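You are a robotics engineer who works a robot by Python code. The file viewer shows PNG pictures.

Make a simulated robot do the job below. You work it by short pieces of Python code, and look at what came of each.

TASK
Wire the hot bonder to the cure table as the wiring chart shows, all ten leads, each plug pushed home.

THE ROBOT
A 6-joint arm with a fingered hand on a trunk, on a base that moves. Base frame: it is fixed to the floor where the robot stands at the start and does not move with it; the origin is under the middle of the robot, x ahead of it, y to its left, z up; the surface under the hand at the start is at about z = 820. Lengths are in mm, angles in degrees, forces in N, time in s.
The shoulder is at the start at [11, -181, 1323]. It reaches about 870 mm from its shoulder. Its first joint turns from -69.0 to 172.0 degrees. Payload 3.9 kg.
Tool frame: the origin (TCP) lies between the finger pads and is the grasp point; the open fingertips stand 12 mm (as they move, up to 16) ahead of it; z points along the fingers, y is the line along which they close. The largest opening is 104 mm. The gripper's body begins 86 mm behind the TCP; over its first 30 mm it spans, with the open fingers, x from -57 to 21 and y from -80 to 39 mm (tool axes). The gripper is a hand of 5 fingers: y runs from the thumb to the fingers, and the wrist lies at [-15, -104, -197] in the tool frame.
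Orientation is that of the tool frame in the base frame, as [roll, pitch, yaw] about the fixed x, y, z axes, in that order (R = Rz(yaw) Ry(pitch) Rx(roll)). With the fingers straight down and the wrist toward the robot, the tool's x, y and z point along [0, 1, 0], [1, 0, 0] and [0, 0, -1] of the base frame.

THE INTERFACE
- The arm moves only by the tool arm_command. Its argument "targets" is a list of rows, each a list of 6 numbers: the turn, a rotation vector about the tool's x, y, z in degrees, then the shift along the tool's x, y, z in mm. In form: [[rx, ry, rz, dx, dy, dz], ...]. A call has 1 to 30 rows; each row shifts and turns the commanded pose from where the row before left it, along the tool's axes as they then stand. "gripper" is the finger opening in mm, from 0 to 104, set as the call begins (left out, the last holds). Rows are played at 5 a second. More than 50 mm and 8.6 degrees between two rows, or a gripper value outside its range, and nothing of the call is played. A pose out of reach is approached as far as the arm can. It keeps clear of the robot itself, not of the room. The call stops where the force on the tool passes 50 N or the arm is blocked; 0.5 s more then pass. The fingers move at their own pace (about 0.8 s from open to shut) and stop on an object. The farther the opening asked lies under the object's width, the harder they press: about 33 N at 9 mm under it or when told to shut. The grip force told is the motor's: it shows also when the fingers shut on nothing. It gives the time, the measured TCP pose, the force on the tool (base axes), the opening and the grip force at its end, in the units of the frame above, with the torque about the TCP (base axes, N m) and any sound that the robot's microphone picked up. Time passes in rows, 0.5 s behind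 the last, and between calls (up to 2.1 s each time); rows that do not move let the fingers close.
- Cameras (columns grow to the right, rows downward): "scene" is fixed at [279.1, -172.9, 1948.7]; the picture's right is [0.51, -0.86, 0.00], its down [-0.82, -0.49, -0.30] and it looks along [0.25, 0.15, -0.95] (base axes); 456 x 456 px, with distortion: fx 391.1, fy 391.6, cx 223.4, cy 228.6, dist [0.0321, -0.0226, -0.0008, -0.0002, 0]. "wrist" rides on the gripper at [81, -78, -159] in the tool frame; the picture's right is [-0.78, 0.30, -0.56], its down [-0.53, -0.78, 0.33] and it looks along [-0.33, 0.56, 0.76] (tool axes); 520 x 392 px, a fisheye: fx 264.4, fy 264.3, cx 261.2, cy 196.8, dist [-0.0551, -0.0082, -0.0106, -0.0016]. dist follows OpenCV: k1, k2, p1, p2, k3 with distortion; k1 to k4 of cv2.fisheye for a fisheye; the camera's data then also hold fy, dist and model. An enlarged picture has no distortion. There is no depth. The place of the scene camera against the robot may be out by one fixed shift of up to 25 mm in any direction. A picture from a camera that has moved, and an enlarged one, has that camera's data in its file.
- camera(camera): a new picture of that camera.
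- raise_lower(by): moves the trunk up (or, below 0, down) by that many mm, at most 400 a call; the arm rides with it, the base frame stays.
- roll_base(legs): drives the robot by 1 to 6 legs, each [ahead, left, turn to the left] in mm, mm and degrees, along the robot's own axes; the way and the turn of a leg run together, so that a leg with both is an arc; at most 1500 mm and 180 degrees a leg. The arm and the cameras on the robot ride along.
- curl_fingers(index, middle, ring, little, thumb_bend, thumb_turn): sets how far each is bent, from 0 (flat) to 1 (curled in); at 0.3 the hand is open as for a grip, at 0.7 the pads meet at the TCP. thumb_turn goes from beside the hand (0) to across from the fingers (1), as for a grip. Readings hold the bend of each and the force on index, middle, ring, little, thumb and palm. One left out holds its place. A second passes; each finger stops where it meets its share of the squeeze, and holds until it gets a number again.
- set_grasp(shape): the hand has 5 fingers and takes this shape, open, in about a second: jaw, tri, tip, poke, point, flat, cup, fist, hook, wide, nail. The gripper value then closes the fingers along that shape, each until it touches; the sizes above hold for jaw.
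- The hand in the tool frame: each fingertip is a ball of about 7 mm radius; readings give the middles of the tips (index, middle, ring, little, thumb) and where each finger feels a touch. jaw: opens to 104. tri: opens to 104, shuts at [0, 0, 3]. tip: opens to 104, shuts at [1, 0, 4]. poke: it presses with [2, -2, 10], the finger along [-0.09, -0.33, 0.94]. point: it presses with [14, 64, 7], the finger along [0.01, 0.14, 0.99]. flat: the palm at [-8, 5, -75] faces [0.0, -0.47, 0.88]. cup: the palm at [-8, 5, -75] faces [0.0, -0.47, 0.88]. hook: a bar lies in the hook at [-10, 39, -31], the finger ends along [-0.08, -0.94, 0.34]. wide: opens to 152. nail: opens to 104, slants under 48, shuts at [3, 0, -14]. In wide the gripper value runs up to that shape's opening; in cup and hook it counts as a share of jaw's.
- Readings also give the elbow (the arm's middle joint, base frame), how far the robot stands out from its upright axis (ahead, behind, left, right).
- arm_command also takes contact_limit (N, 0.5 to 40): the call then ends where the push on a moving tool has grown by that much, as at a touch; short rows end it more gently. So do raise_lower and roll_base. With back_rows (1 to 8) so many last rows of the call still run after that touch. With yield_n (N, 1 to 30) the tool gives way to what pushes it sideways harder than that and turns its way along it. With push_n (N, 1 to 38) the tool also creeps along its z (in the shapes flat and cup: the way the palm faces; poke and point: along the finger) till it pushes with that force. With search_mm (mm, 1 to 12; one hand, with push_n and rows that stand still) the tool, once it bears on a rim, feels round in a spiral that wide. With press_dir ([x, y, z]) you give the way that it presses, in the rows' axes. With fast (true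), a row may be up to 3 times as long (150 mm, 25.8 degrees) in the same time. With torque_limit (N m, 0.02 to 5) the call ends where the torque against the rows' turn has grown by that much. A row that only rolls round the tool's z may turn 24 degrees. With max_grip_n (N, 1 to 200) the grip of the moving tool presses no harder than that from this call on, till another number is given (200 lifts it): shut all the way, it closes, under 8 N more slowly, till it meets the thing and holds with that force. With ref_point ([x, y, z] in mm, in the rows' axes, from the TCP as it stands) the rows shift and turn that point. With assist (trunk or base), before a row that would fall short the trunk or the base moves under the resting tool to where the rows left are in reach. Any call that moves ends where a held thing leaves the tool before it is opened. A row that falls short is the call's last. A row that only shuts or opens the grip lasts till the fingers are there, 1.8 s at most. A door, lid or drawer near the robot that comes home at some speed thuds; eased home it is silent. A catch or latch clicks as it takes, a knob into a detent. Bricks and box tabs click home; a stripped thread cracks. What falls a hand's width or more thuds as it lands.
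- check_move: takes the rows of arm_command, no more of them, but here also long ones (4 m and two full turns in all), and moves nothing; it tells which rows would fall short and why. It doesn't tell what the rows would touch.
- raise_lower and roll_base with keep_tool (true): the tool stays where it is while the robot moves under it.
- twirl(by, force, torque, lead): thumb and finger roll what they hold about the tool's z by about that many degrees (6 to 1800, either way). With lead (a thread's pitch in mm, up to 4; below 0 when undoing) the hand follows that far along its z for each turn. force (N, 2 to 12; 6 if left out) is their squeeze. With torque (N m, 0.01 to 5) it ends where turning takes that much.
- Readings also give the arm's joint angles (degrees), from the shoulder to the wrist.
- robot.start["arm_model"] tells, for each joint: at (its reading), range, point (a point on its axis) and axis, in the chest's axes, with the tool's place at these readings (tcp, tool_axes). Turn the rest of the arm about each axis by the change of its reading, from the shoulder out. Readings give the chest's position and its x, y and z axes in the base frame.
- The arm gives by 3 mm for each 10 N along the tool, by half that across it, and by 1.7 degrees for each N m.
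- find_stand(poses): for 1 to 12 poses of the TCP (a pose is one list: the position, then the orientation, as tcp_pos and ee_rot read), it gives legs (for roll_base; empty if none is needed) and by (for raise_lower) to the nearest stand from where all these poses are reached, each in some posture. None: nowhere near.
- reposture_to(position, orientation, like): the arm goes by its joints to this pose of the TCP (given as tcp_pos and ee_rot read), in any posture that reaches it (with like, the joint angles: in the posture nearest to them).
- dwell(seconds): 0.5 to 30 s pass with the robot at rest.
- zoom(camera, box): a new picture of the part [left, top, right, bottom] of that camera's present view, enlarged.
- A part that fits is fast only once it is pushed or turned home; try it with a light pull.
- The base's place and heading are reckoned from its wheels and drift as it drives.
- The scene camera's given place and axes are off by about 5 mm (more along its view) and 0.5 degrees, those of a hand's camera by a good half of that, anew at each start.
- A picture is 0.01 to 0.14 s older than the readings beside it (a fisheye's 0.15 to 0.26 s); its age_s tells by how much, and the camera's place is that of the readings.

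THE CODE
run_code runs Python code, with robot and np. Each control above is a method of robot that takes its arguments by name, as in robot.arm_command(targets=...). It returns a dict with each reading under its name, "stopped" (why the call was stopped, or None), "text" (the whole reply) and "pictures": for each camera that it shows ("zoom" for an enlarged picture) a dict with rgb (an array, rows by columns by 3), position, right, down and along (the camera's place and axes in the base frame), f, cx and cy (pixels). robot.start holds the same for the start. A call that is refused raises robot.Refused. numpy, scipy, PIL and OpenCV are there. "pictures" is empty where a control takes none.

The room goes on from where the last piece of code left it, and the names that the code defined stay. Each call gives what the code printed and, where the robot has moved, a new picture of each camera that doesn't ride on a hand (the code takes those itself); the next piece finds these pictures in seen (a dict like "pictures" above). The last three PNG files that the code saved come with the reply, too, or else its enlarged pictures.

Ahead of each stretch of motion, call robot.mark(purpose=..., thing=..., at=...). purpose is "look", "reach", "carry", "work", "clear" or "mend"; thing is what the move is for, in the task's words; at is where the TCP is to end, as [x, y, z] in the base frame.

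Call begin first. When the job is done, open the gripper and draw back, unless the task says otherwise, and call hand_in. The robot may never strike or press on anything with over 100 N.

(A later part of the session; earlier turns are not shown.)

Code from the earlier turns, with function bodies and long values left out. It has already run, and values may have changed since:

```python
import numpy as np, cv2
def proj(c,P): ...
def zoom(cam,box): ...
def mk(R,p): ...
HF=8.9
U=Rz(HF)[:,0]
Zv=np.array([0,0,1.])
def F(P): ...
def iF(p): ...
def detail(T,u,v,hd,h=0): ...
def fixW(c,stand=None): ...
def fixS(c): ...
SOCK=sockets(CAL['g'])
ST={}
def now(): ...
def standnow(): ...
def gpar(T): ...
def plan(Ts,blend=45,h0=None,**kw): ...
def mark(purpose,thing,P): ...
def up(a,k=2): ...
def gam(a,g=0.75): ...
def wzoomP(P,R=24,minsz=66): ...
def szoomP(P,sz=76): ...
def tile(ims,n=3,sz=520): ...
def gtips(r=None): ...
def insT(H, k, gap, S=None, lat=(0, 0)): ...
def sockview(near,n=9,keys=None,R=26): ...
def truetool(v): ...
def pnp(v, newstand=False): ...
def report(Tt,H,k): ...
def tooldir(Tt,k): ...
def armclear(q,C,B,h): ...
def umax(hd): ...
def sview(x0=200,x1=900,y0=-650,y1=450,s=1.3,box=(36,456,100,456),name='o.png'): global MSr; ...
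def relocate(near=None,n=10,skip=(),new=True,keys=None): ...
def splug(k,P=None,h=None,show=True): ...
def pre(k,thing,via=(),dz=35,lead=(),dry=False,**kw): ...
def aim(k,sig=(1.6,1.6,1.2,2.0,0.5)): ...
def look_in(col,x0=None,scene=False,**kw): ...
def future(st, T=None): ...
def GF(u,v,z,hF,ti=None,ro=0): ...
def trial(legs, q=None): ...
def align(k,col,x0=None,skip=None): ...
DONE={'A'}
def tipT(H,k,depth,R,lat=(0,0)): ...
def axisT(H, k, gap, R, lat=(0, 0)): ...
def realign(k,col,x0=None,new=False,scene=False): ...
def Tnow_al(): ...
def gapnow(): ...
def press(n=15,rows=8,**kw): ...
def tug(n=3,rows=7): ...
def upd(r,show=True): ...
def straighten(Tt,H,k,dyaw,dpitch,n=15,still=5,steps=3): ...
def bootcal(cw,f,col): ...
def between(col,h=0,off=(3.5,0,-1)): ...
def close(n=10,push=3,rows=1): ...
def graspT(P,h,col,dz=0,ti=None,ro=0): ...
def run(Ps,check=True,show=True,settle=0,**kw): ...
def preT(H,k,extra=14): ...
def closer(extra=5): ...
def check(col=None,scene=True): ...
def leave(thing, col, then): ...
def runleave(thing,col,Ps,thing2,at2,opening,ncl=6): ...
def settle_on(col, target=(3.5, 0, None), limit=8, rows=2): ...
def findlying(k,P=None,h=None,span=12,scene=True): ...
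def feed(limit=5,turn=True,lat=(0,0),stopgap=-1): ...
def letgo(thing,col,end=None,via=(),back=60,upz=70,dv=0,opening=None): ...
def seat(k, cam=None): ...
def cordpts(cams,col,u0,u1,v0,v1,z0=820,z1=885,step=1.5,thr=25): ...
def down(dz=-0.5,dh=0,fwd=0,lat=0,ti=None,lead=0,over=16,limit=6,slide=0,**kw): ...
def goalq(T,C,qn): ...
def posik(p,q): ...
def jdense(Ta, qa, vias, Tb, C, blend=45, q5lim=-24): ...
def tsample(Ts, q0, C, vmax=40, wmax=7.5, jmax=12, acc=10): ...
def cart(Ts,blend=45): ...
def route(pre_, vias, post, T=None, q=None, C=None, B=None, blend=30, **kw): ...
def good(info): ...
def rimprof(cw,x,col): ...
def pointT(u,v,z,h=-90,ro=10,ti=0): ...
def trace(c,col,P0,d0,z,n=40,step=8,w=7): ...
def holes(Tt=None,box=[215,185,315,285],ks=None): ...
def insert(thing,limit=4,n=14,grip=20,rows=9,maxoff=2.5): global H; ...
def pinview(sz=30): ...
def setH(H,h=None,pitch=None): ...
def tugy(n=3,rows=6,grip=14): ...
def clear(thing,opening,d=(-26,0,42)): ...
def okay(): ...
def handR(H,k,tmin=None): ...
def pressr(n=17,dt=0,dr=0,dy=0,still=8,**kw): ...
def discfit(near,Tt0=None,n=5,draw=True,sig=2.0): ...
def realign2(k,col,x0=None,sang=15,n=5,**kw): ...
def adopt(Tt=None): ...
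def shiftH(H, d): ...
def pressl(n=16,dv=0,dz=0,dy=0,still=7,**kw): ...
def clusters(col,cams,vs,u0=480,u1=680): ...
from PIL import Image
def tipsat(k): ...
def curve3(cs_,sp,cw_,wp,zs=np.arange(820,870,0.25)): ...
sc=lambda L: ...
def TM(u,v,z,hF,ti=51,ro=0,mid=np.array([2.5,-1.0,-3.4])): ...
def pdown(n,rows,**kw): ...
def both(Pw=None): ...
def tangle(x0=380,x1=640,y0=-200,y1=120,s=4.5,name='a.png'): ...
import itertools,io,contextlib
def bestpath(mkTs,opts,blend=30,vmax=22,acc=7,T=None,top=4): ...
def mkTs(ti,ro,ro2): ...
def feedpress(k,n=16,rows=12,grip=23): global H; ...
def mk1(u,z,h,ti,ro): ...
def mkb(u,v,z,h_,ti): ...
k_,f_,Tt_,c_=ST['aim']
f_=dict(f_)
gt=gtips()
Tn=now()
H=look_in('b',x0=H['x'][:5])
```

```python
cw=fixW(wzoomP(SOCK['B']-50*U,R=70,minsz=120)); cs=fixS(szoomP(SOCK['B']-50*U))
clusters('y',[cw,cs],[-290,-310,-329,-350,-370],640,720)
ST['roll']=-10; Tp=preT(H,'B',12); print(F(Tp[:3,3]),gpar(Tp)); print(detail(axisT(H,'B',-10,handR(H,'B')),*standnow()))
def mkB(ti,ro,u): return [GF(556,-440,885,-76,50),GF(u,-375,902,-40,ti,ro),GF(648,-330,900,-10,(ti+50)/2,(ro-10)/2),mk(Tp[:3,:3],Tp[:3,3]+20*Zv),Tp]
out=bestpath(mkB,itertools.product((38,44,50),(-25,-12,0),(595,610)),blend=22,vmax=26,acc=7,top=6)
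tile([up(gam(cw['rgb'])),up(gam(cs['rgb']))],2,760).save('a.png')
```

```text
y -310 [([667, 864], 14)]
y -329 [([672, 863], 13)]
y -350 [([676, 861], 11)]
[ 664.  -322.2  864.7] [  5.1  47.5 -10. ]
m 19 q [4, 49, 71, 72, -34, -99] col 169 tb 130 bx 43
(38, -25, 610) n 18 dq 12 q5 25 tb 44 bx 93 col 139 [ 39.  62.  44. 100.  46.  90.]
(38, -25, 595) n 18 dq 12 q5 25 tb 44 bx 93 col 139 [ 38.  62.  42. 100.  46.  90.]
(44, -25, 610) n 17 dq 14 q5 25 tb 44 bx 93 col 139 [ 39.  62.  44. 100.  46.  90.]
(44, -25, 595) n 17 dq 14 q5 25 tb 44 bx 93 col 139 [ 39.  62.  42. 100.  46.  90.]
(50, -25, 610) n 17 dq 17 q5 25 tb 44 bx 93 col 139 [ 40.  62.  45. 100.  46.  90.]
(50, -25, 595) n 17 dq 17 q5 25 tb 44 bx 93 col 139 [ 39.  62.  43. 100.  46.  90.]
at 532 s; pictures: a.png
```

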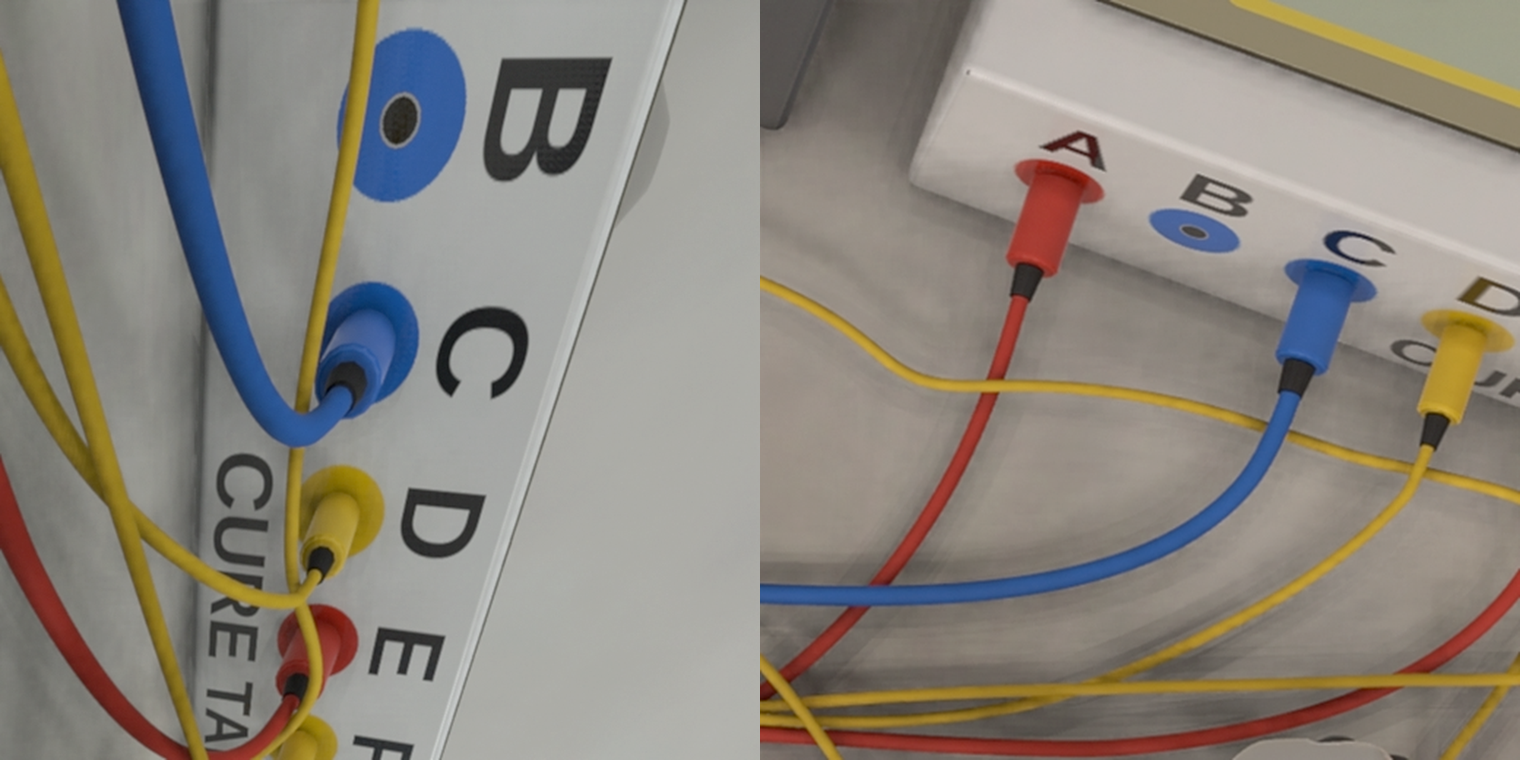

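```python
Ps,info=plan(mkB(44,-25,610)[:-1],blend=22,vmax=24,acc=7); assert good(info)
r=run(Ps,settle=2,max_grip_n=22)
H=realign2('B','b',x0=H['x'][:5])
tile([H['im'][0],pinview(),holes()],3,620).save('a.png'); sview()
```

```text
sim n=16 err 0.0 dq 12 col 139 tb 44 bx 98 |q5| 24 jm [39, 62, 44, 101, 46, 96] end [-14, 58, 89, 63, -24, -76]
t=536.0 stop=None tcpF=[663.1, -323.7, 884.0] g=[-4, 48, -10] f=[0.4, -0.3, 0.2] w=0.1 gf=9.6 ff=[13.9, 13.9] [('mean force', [0.1, -0.1, -0.2])]
discfit [('B', 25), ('C', 53), ('A', 15), ('D', 56), ('E', 47)] inl 187 196 x [0.18, -2.02, 0.81, 0.04, 0.02, 0.07] tcp shift [-0.47, 2.13, -0.79]
in hand: P [7.72, -8.15, -1.37] h 4.5+-0.4 pitch 5.5+-0.3 front [21.56, -7.06, -0.03] grip 19.2 mid [2.7, -8.8, -3.4] inl 84/96 (w54 s0 b21 c21) off [-0.0, 0.0, 0.0]
B shoulder [-44.62, -2.26, 22.33] tip [-15.26, -1.62, 25.1] yaw 1.2 pitch 5.4
at 536 s; pictures: scene, a.png, o.png
```

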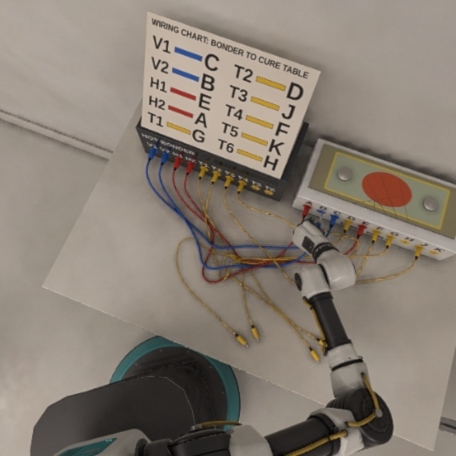

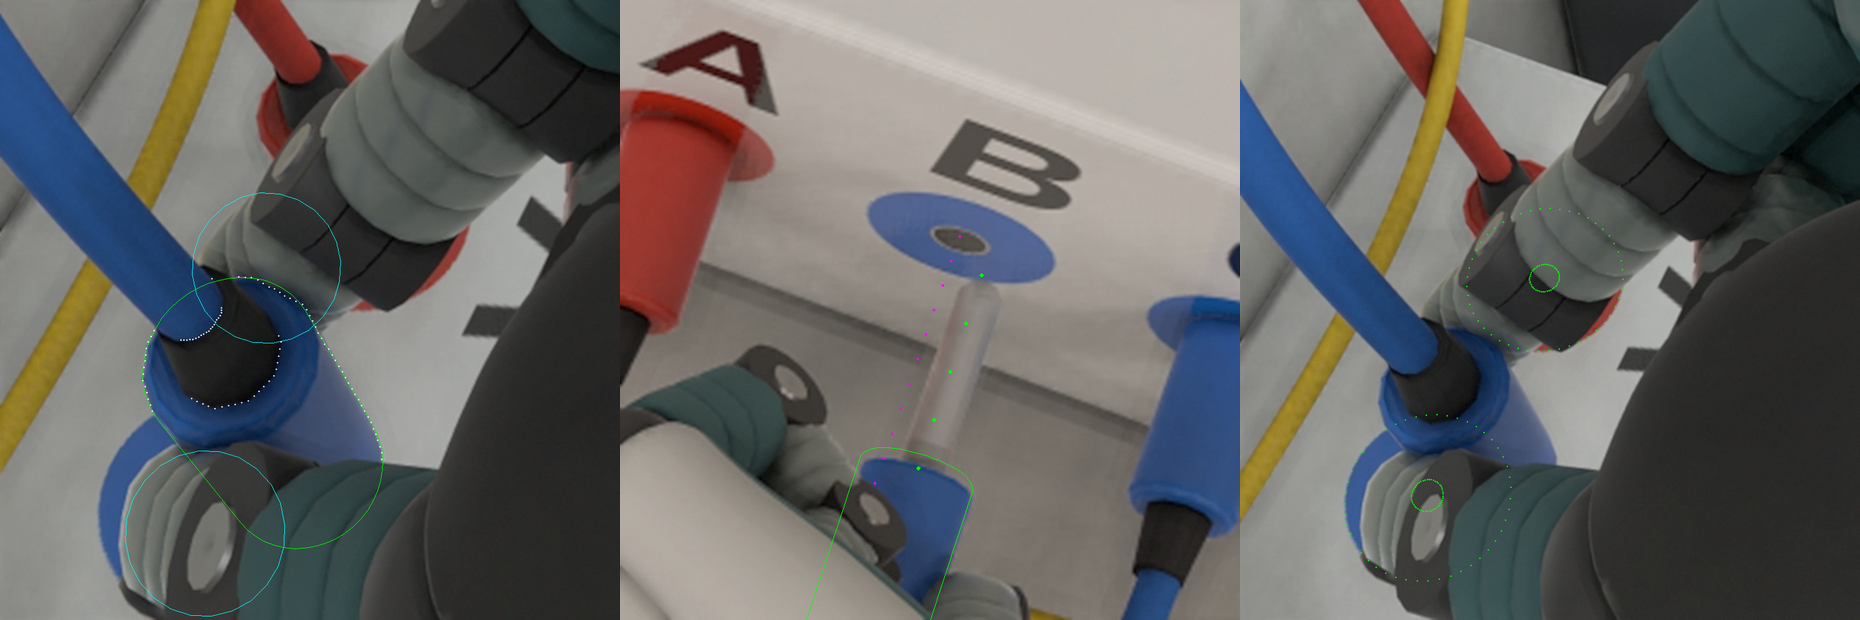

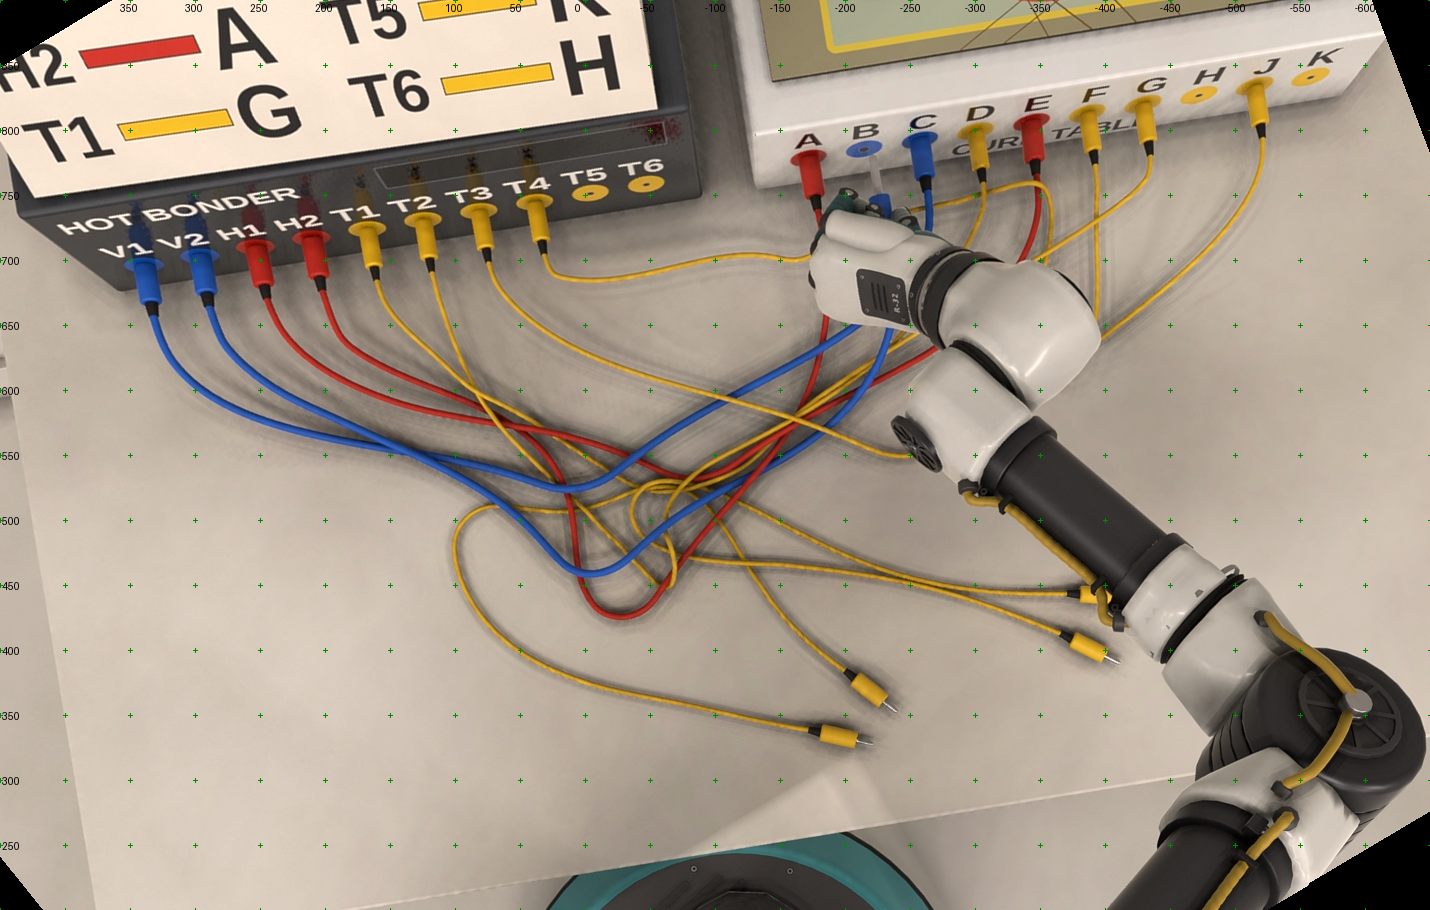

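```python
H=shiftH(H,-1.2); k,H,Tt,r0=ST['al']; print(gpar(preT(H,'B',6)))
mark('work','blue plug into socket B',axisT(H,k,0,handR(H,k))[:3,3]); closer(6)
H=realign2('B','b',x0=H['x'][:5])
tile([H['im'][0],pinview(),holes()],3,620).save('a.png')
```

```text
B shoulder [-45.72, -2.54, 22.7] tip [-16.36, -1.91, 25.47] yaw 1.2 pitch 5.4
[  5.6  42.3 -10. ]
t=537.5 stop=None tcpF=[674.0, -320.4, 865.4] g=[-3, 42, -10] f=[0.5, -0.5, 0.2] w=0.3 gf=10.0 ff=[14.0, 13.8] [('mean force', [-0.3, -0.1, -0.3])]
discfit [('C', 53), ('A', 14), ('D', 57), ('T6', 41)] inl 162 165 x [1.66, -1.81, 0.56, -0.1, 0.07, 0.12] tcp shift [-0.06, 2.19, 1.0]
in hand: P [8.19, -7.86, -1.36] h 5.0+-0.4 pitch 5.3+-0.3 front [22.03, -6.65, -0.07] grip 19.6 mid [2.7, -8.6, -2.9] inl 88/103 (w61 s0 b21 c21) off [-0.0, -0.0, 0.0]
B shoulder [-32.02, 0.75, -0.65] tip [-2.53, 1.54, -0.72] yaw 1.5 pitch -0.1
at 538 s; pictures: scene, a.png
```

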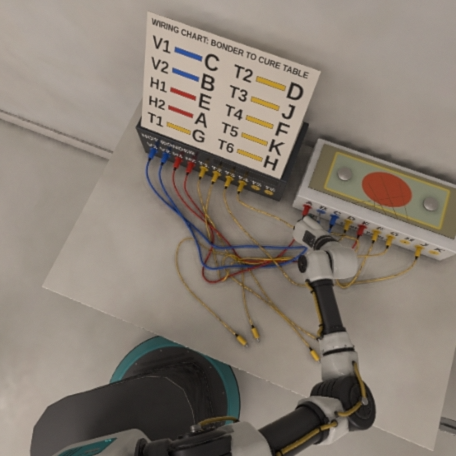

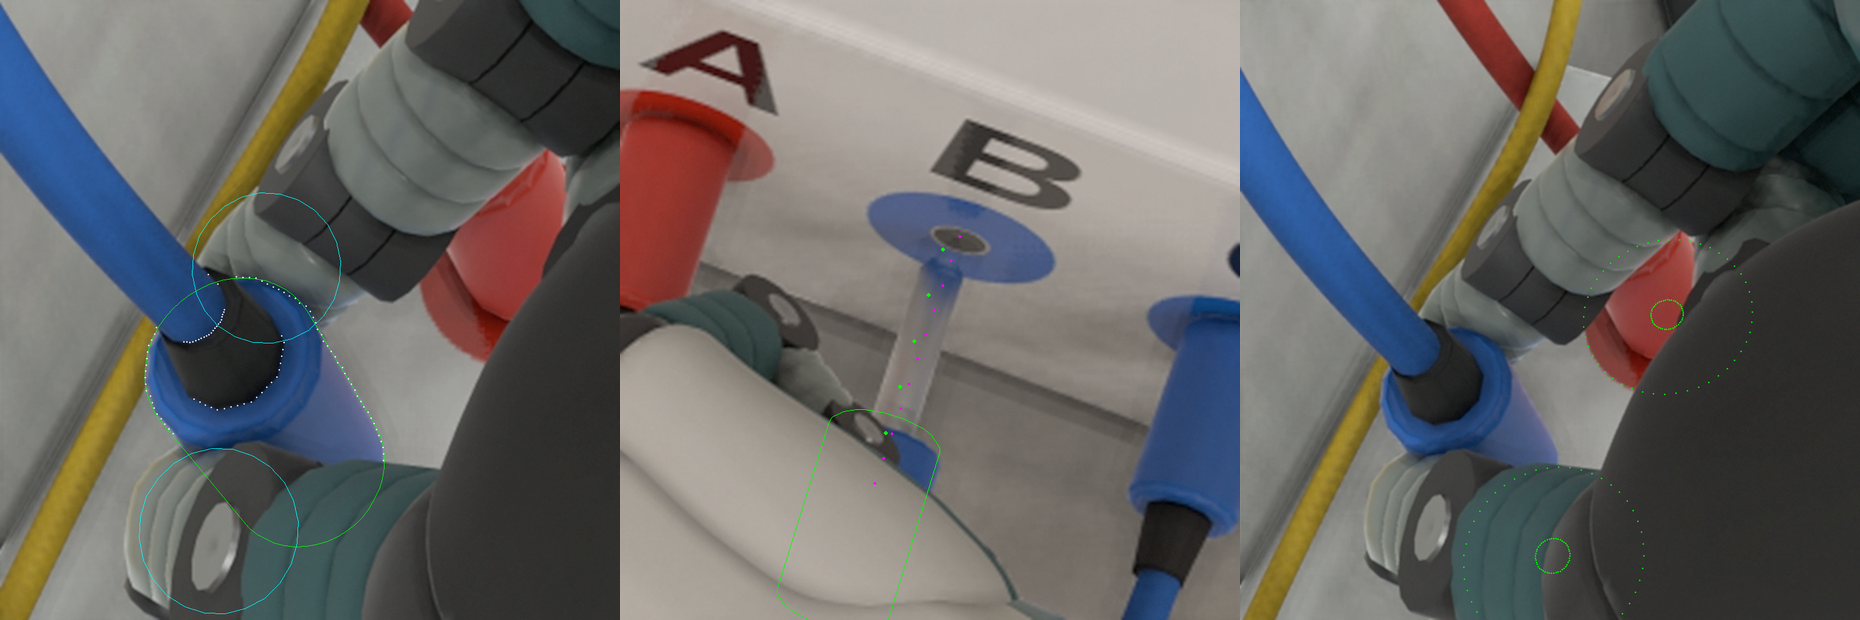

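```python
H=shiftH(H,-1.8); g=feed(limit=6.5)
H=realign2('B','b',x0=H['x'][:5])
tile([H['im'][0],pinview(),holes()],3,620).save('a.png')
```

```text
B shoulder [-33.62, 0.32, 0.05] tip [-4.13, 1.11, -0.02] yaw 1.5 pitch -0.1
t=539.8 stop=stopped in row 9: the force on the tool changed by as much as was asked; th tcpF=[691.4, -321.8, 864.9] g=[-4, 42, -10] f=[2.9, -1.3, 0.7] w=0.4 gf=19.0 ff=[20.1, 20.9] 
gap by the hand 16.3  pinch off axis -1.7 -0.4
discfit [('B', 11), ('C', 52), ('A', 11), ('D', 56), ('T6', 72)] inl 199 202 x [0.71, -1.95, 0.9, -0.17, 0.06, 0.16] tcp shift [0.02, 1.81, 0.03]
in hand: P [8.53, -6.81, -0.83] h 4.2+-0.4 pitch 6.4+-0.4 front [22.35, -5.78, 0.71] grip 19.8 mid [2.9, -8.0, -3.2] inl 71/92 (w50 s0 b21 c21) off [-0.0, 0.0, -0.0]
B shoulder [-12.71, 0.66, -0.92] tip [16.78, 0.84, -0.37] yaw 0.4 pitch 1.1
at 541 s; pictures: scene, a.png
```

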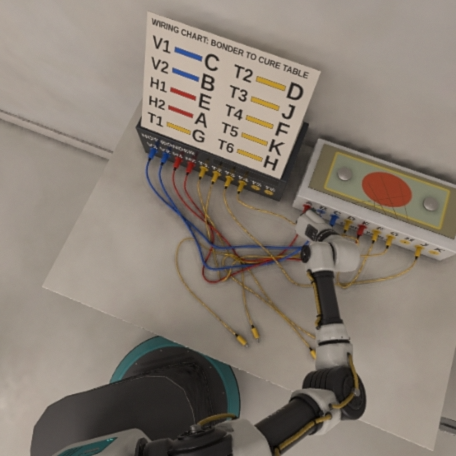

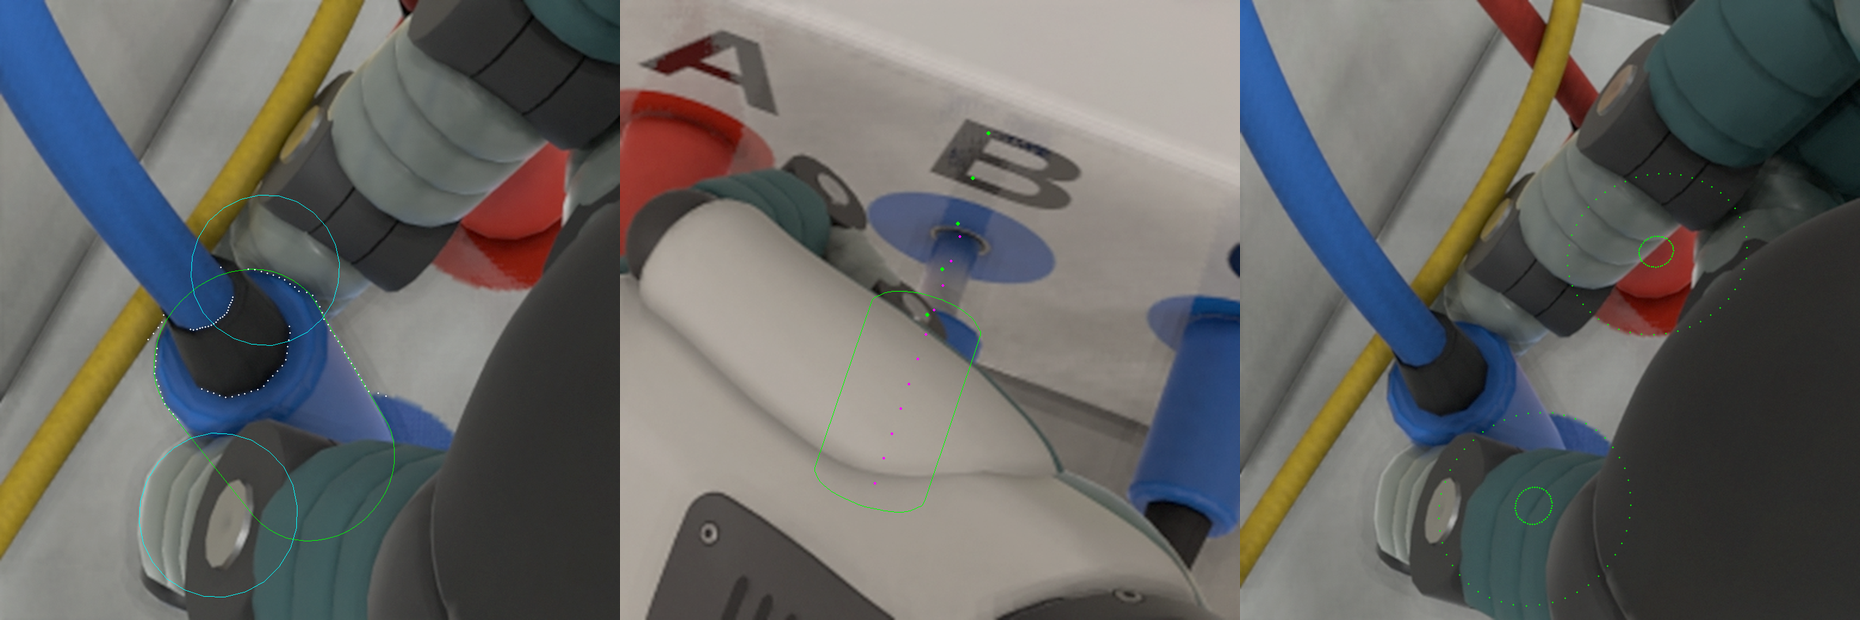

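```python
H=shiftH(H,-1.8); r=pressl(16,dv=0,dz=0,dy=3,still=11,max_grip_n=30)
H=realign2('B','b',x0=H['x'][:5])
tile([H['im'][0],pinview()],2,700).save('a.png')
```

```text
B shoulder [-14.32, 0.23, -0.23] tip [15.17, 0.41, 0.32] yaw 0.4 pitch 1.1
t=543.5 stop=None tcpF=[698.3, -321.6, 864.4] g=[-1, 42, -10] f=[-14.2, -1.1, 4.0] w=0.0 gf=29.8 ff=[32.7, 35.2] [('mean force', [-14.4, -1.5, 3.2])]
gap by the hand 7.1  pinch off axis 0.4 -1.1
moment [-0.03, 0.0, -0.13] [[1.0, 1.4, 3.5], None, None, None, [-0.3, -14.7, 3.4]]
discfit [('B', 11), ('C', 53), ('A', 12), ('D', 57), ('T6', 72)] inl 204 205 x [0.59, -2.92, 1.66, -0.14, -0.0, 0.1] tcp shift [-0.18, 2.85, -0.82]
in hand: P [6.55, -6.38, -1.53] h 1.7+-0.4 pitch 6.0+-0.4 front [20.42, -5.97, -0.08] grip 18.3 mid [2.4, -7.1, -3.8] inl 73/90 (w48 s0 b21 c21) off [-0.0, 0.0, 0.0]
B shoulder [-8.79, 0.85, -1.09] tip [20.71, 1.13, -0.65] yaw 0.5 pitch 0.9
at 544 s; pictures: scene, a.png
```

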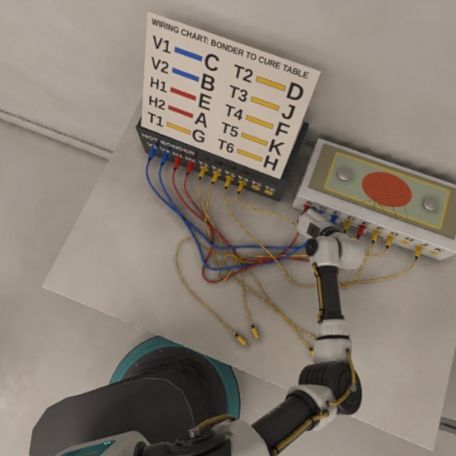

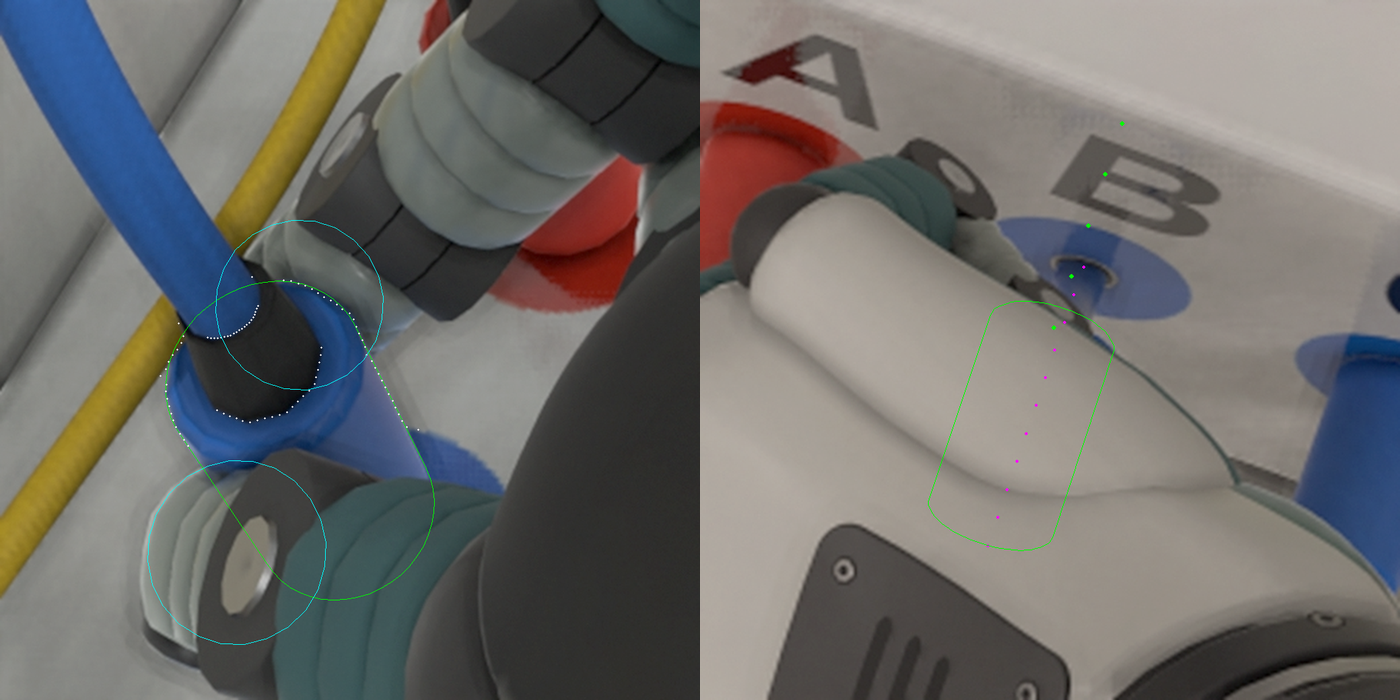

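```python
r=pressl(19,dv=-1.0,dz=2.8,dy=1.5,still=9,max_grip_n=33)
H=realign2('B','b',x0=H['x'][:5])
tile([H['im'][0],pinview()],2,700).save('a.png')
```

```text
t=546.1 stop=None tcpF=[707.7, -323.7, 866.9] g=[0, 42, -10] f=[-16.7, -2.4, 0.6] w=0.1 gf=33.0 ff=[32.3, 34.4] [('mean force', [-13.3, -2.2, 0.8]), ('heard', 'snap')]
gap by the hand -0.8  pinch off axis -1.4 1.1
moment [-0.0, 0.05, -0.06] [[2.3, 2.7, 3.9], None, None, None, [0.1, -12.5, 2.7]]
discfit [('B', 19), ('C', 53), ('A', 11), ('D', 56), ('T6', 72)] inl 206 211 x [-1.08, -1.83, 2.28, -0.16, 0.02, 0.01] tcp shift [0.62, 1.58, -2.13]
in hand: P [5.98, -4.48, -1.93] h -0.2+-0.5 pitch 5.0+-0.4 front [19.88, -4.53, -0.73] grip 17.9 mid [2.2, -5.0, -3.4] inl 74/85 (w43 s0 b21 c21) off [-0.0, 0.0, -0.0]
B shoulder [1.11, 1.16, -0.84] tip [30.61, 1.21, -0.81] yaw 0.1 pitch 0.1
at 546 s; pictures: scene, a.png
```

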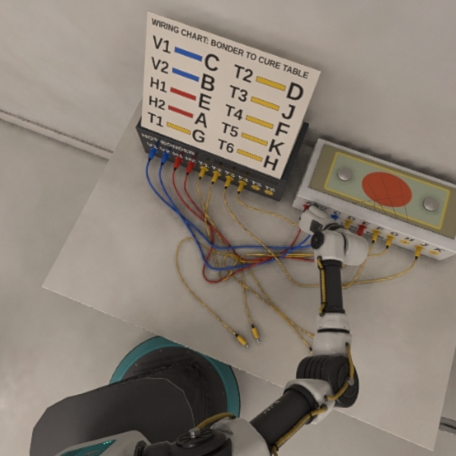

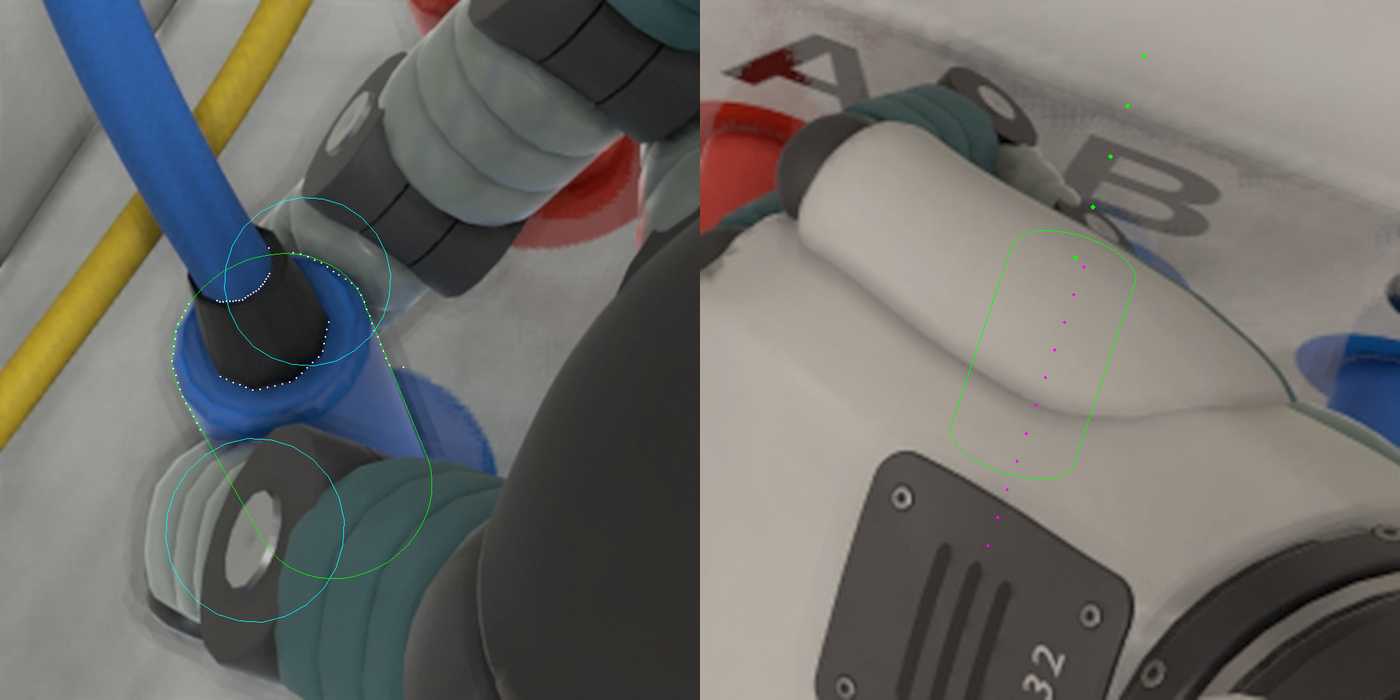

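```python
r=tug(3,6); H=realign2('B','b',x0=H['x'][:5])
def heap(P=None,n=8,half=16,name='b.png',k=3):
    P=iF([515,-135,828]) if P is None else P
    q=proj(fixS(robot.camera(camera='scene')['pictures']['scene']),P[None])[0]; box=[int(x) for x in np.r_[q-half,q+half]]
    cs_=[zoom('scene',box) for i in range(n)]; a=np.mean([c['rgb'].astype(float) for c in cs_],0); a=np.clip((a-a.min())*255/(a.max()-a.min()),0,255).astype(np.uint8)
    Image.fromarray(gam(a,0.8)).resize((456*k,456*k),Image.BICUBIC).save(name); return fixS(cs_[0])
ch=heap(half=22); tangle(name='a.png')
```

```text
t=547.6 stop=None tcpF=[706.0, -324.5, 867.8] g=[0, 43, -10] f=[4.6, -2.4, -2.6] w=0.0 gf=32.9 ff=[28.9, 30.9] [('mean force', [1.6, -3.5, -1.3])]
gap by the hand 0.6  pinch off axis 0.3 0.1
discfit [('B', 18), ('C', 53), ('A', 12), ('D', 56), ('T6', 72)] inl 204 211 x [0.3, -2.72, 2.13, -0.12, -0.0, 0.01] tcp shift [0.16, 2.86, -1.2]
in hand: P [7.78, -4.16, -0.89] h 0.3+-0.5 pitch 3.3+-0.4 front [21.71, -4.1, -0.1] grip 17.9 mid [3.9, -4.6, -2.4] inl 72/85 (w43 s0 b21 c21) off [0.0, 0.0, -0.0]
B shoulder [0.7, 1.03, -0.15] tip [30.19, 1.13, -0.63] yaw 0.2 pitch -0.9
at 548 s; pictures: scene, b.png, a.png
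```

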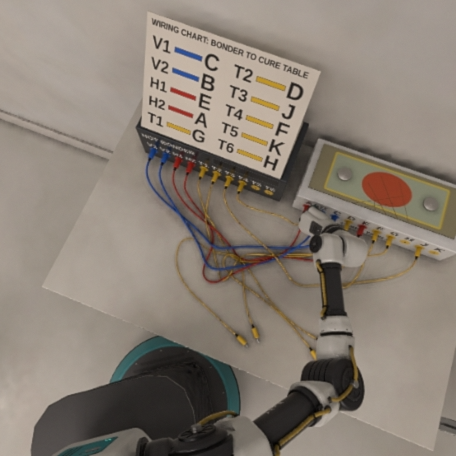

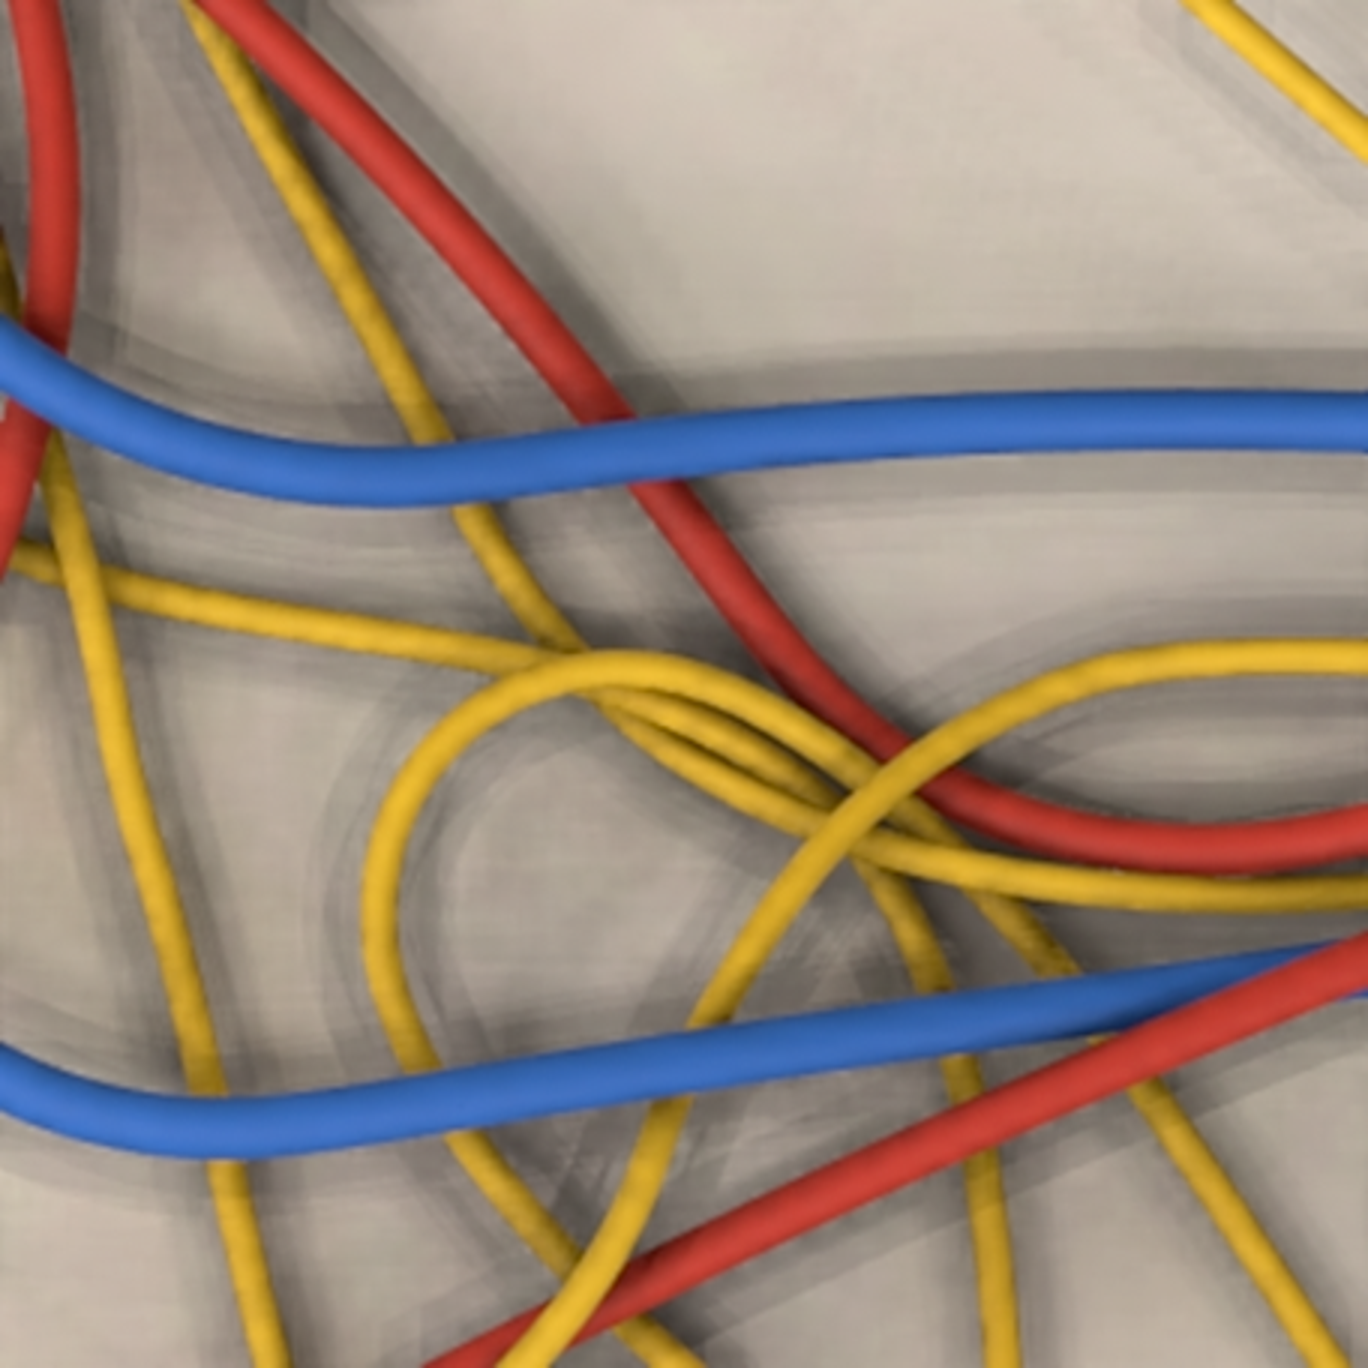

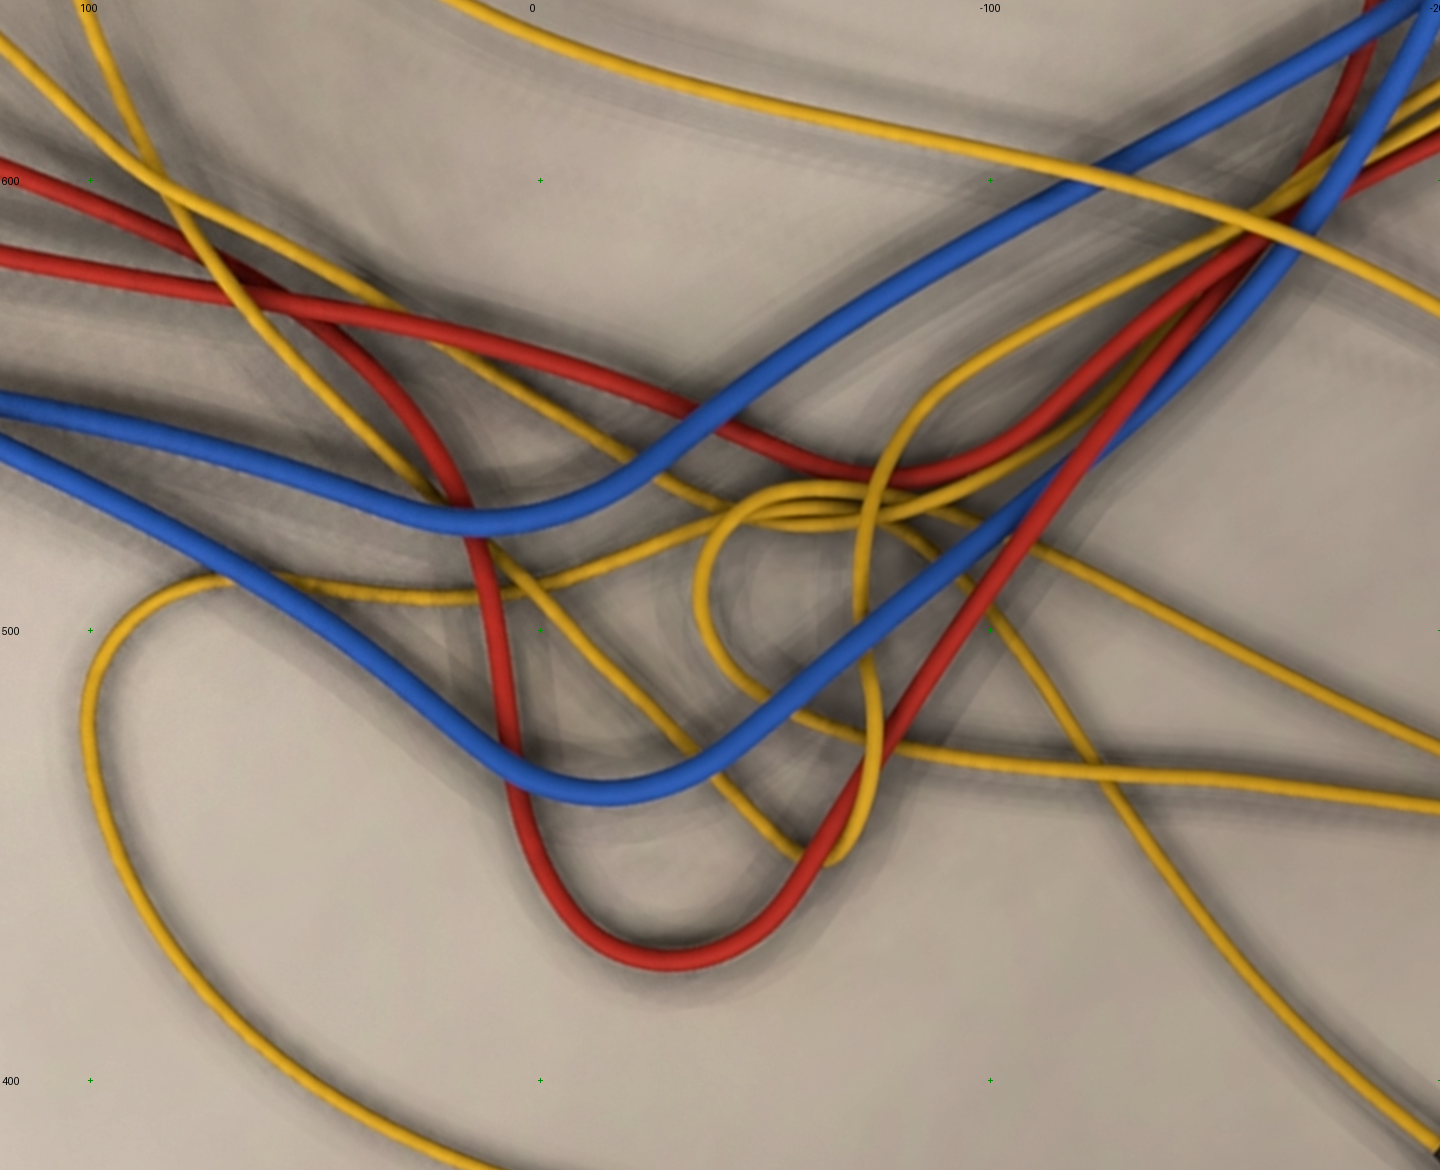

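```python
DONE.add('B')
ims=[splug('y5a',P=iF([332,-272,827]),h=-132+HF),splug('y5b',P=iF([301,-243,827]),h=-108+HF),splug('y6b',P=iF([338,-440,827]),h=-125+HF)]
tile(ims,3,456).save('a.png')
print([ (hd,round(umax(hd))) for hd in (0,10,20,30,45,60,75,90,110)])
for hp in (0,20,40,60,80):
    T_=graspT(iF([430,-230,826.6]),hp+HF,'y',-1.5,51); o=[]
    for st in [(-27,-90,35),(-27,-200,35),(-27,-330,35),(-35,-330,55),(-40,-450,55),(-40,-330,75),(-40,-450,75),(-40,-550,90)]:
        o.append(detail(T_,*st))
    print(hp); [print('    ',x) for x in o]
```

```text
y5a F [ 331.7 -273.1  826.6] hF -138.7 inl 117 120 moved 8.3
y5b F [ 299.7 -244.2  826.6] hF -111.3 inl 117 120 moved 8.2
y6b F [ 342.1 -438.5  826.6] hF -125.6 inl 47 60 moved 7.3
[(0, 41), (10, 15), (20, -5), (30, -19), (45, -27), (60, -19), (75, 4), (90, 41), (110, -5)]
0
     m -3 q [-45, 55, 99, -129, -9, 114] col 160 tb 67 bx 334
     m 13 q [-31, 11, 116, 18, -25, -74] col 25 tb 69 bx 334
     m -50 q [-16, 11, 101, -155, 26, 100] col 28 tb 54 bx 334
     m 1 q [-29, 5, 108, -25, -22, -30] col 3 tb 39 bx 334
     m -37 q [-11, -8, 97, -27, -27, -42] col -74 tb 49 bx 334
     m 2 q [-49, 27, 105, -65, -33, 45] col 89 tb 18 bx 334
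     m 2 q [-27, 12, 101, -47, -34, 8] col 37 tb 18 bx 334
     m 0 q [-23, 20, 96, -45, -46, 21] col 70 tb 16 bx 334
20
     m -50 q [-50, 59, 116, 83, 0, -108] col 169 tb 79 bx 323
     m 14 q [-32, 31, 116, 59, -26, -102] col 96 tb 69 bx 319
     m -7 q [-16, 2, 112, 38, -45, -106] col -15 tb 69 bx 319
     m 8 q [-33, 20, 114, 19, -20, -67] col 58 tb 69 bx 319
     m -4 q [-14, 3, 106, 16, -33, -79] col -9 tb 69 bx 319
     m 9 q [-57, 48, 100, -92, -26, 82] col 144 tb 39 bx 314
     m 3 q [-34, 24, 102, -37, -16, 2] col 94 tb 20 bx 319
     m 0 q [-33, 31, 97, -47, -26, 27] col 122 tb 15 bx 319
40
     m -50 q [-39, 67, 95, 151, -36, -172] col 213 tb 69 bx 281
     m 25 q [-27, 45, 109, 97, -37, -134] col 164 tb 69 bx 296
     m 25 q [-11, 16, 108, 63, -56, -121] col 51 tb 69 bx 296
     m 7 q [-35, 41, 115, 70, -19, -105] col 133 tb 69 bx 296
     m 27 q [-14, 19, 107, 51, -40, -103] col 63 tb 69 bx 296
     m 4 q [-62, 65, 95, -123, -30, 117] col 205 tb 69 bx 236
     m -5 q [-38, 36, 108, 17, -7, -50] col 134 tb 56 bx 296
     m -1 q [-40, 54, 89, -104, -11, 98] col 189 tb 52 bx 238
60
     m 1 q [-26, 61, 86, 131, -63, -171] col 196 tb 69 bx 234
     m 21 q [-16, 46, 97, 106, -62, -151] col 161 tb 69 bx 234
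     m 27 q [-2, 22, 98, 79, -72, -137] col 79 tb 69 bx 234
     m 23 q [-29, 53, 104, 114, -35, -145] col 181 tb 69 bx 234
     m 27 q [-8, 30, 99, 80, -52, -127] col 105 tb 69 bx 234
     m 5 q [-61, 74, 89, -152, -37, 140] col 232 tb 69 bx 188
     m 4 q [-37, 64, 101, 151, -16, -167] col 207 tb 69 bx 234
     m -50 q [-45, 55, 104, 54, 5, -72] col 193 tb 72 bx 242
80
     m -50 q [-9, 52, 75, 113, -91, -172] col 175 tb 69 bx 174
     m 11 q [-1, 40, 84, 100, -90, -161] col 142 tb 69 bx 174
     m 20 q [10, 22, 83, 82, -93, -152] col 78 tb 69 bx 174
     m 15 q [-16, 50, 92, 114, -64, -157] col 172 tb 69 bx 174
     m 27 q [3, 32, 85, 91, -74, -145] col 113 tb 69 bx 174
     m -50 q [-57, 79, 85, 164, -45, -172] col 237 tb 81 bx 155
     m 7 q [-29, 62, 90, 137, -42, -165] col 200 tb 69 bx 174
     m -50 q [-35, 67, 83, 162, -36, -172] col 213 tb 69 bx 174
at 548 s; pictures: a.png
```

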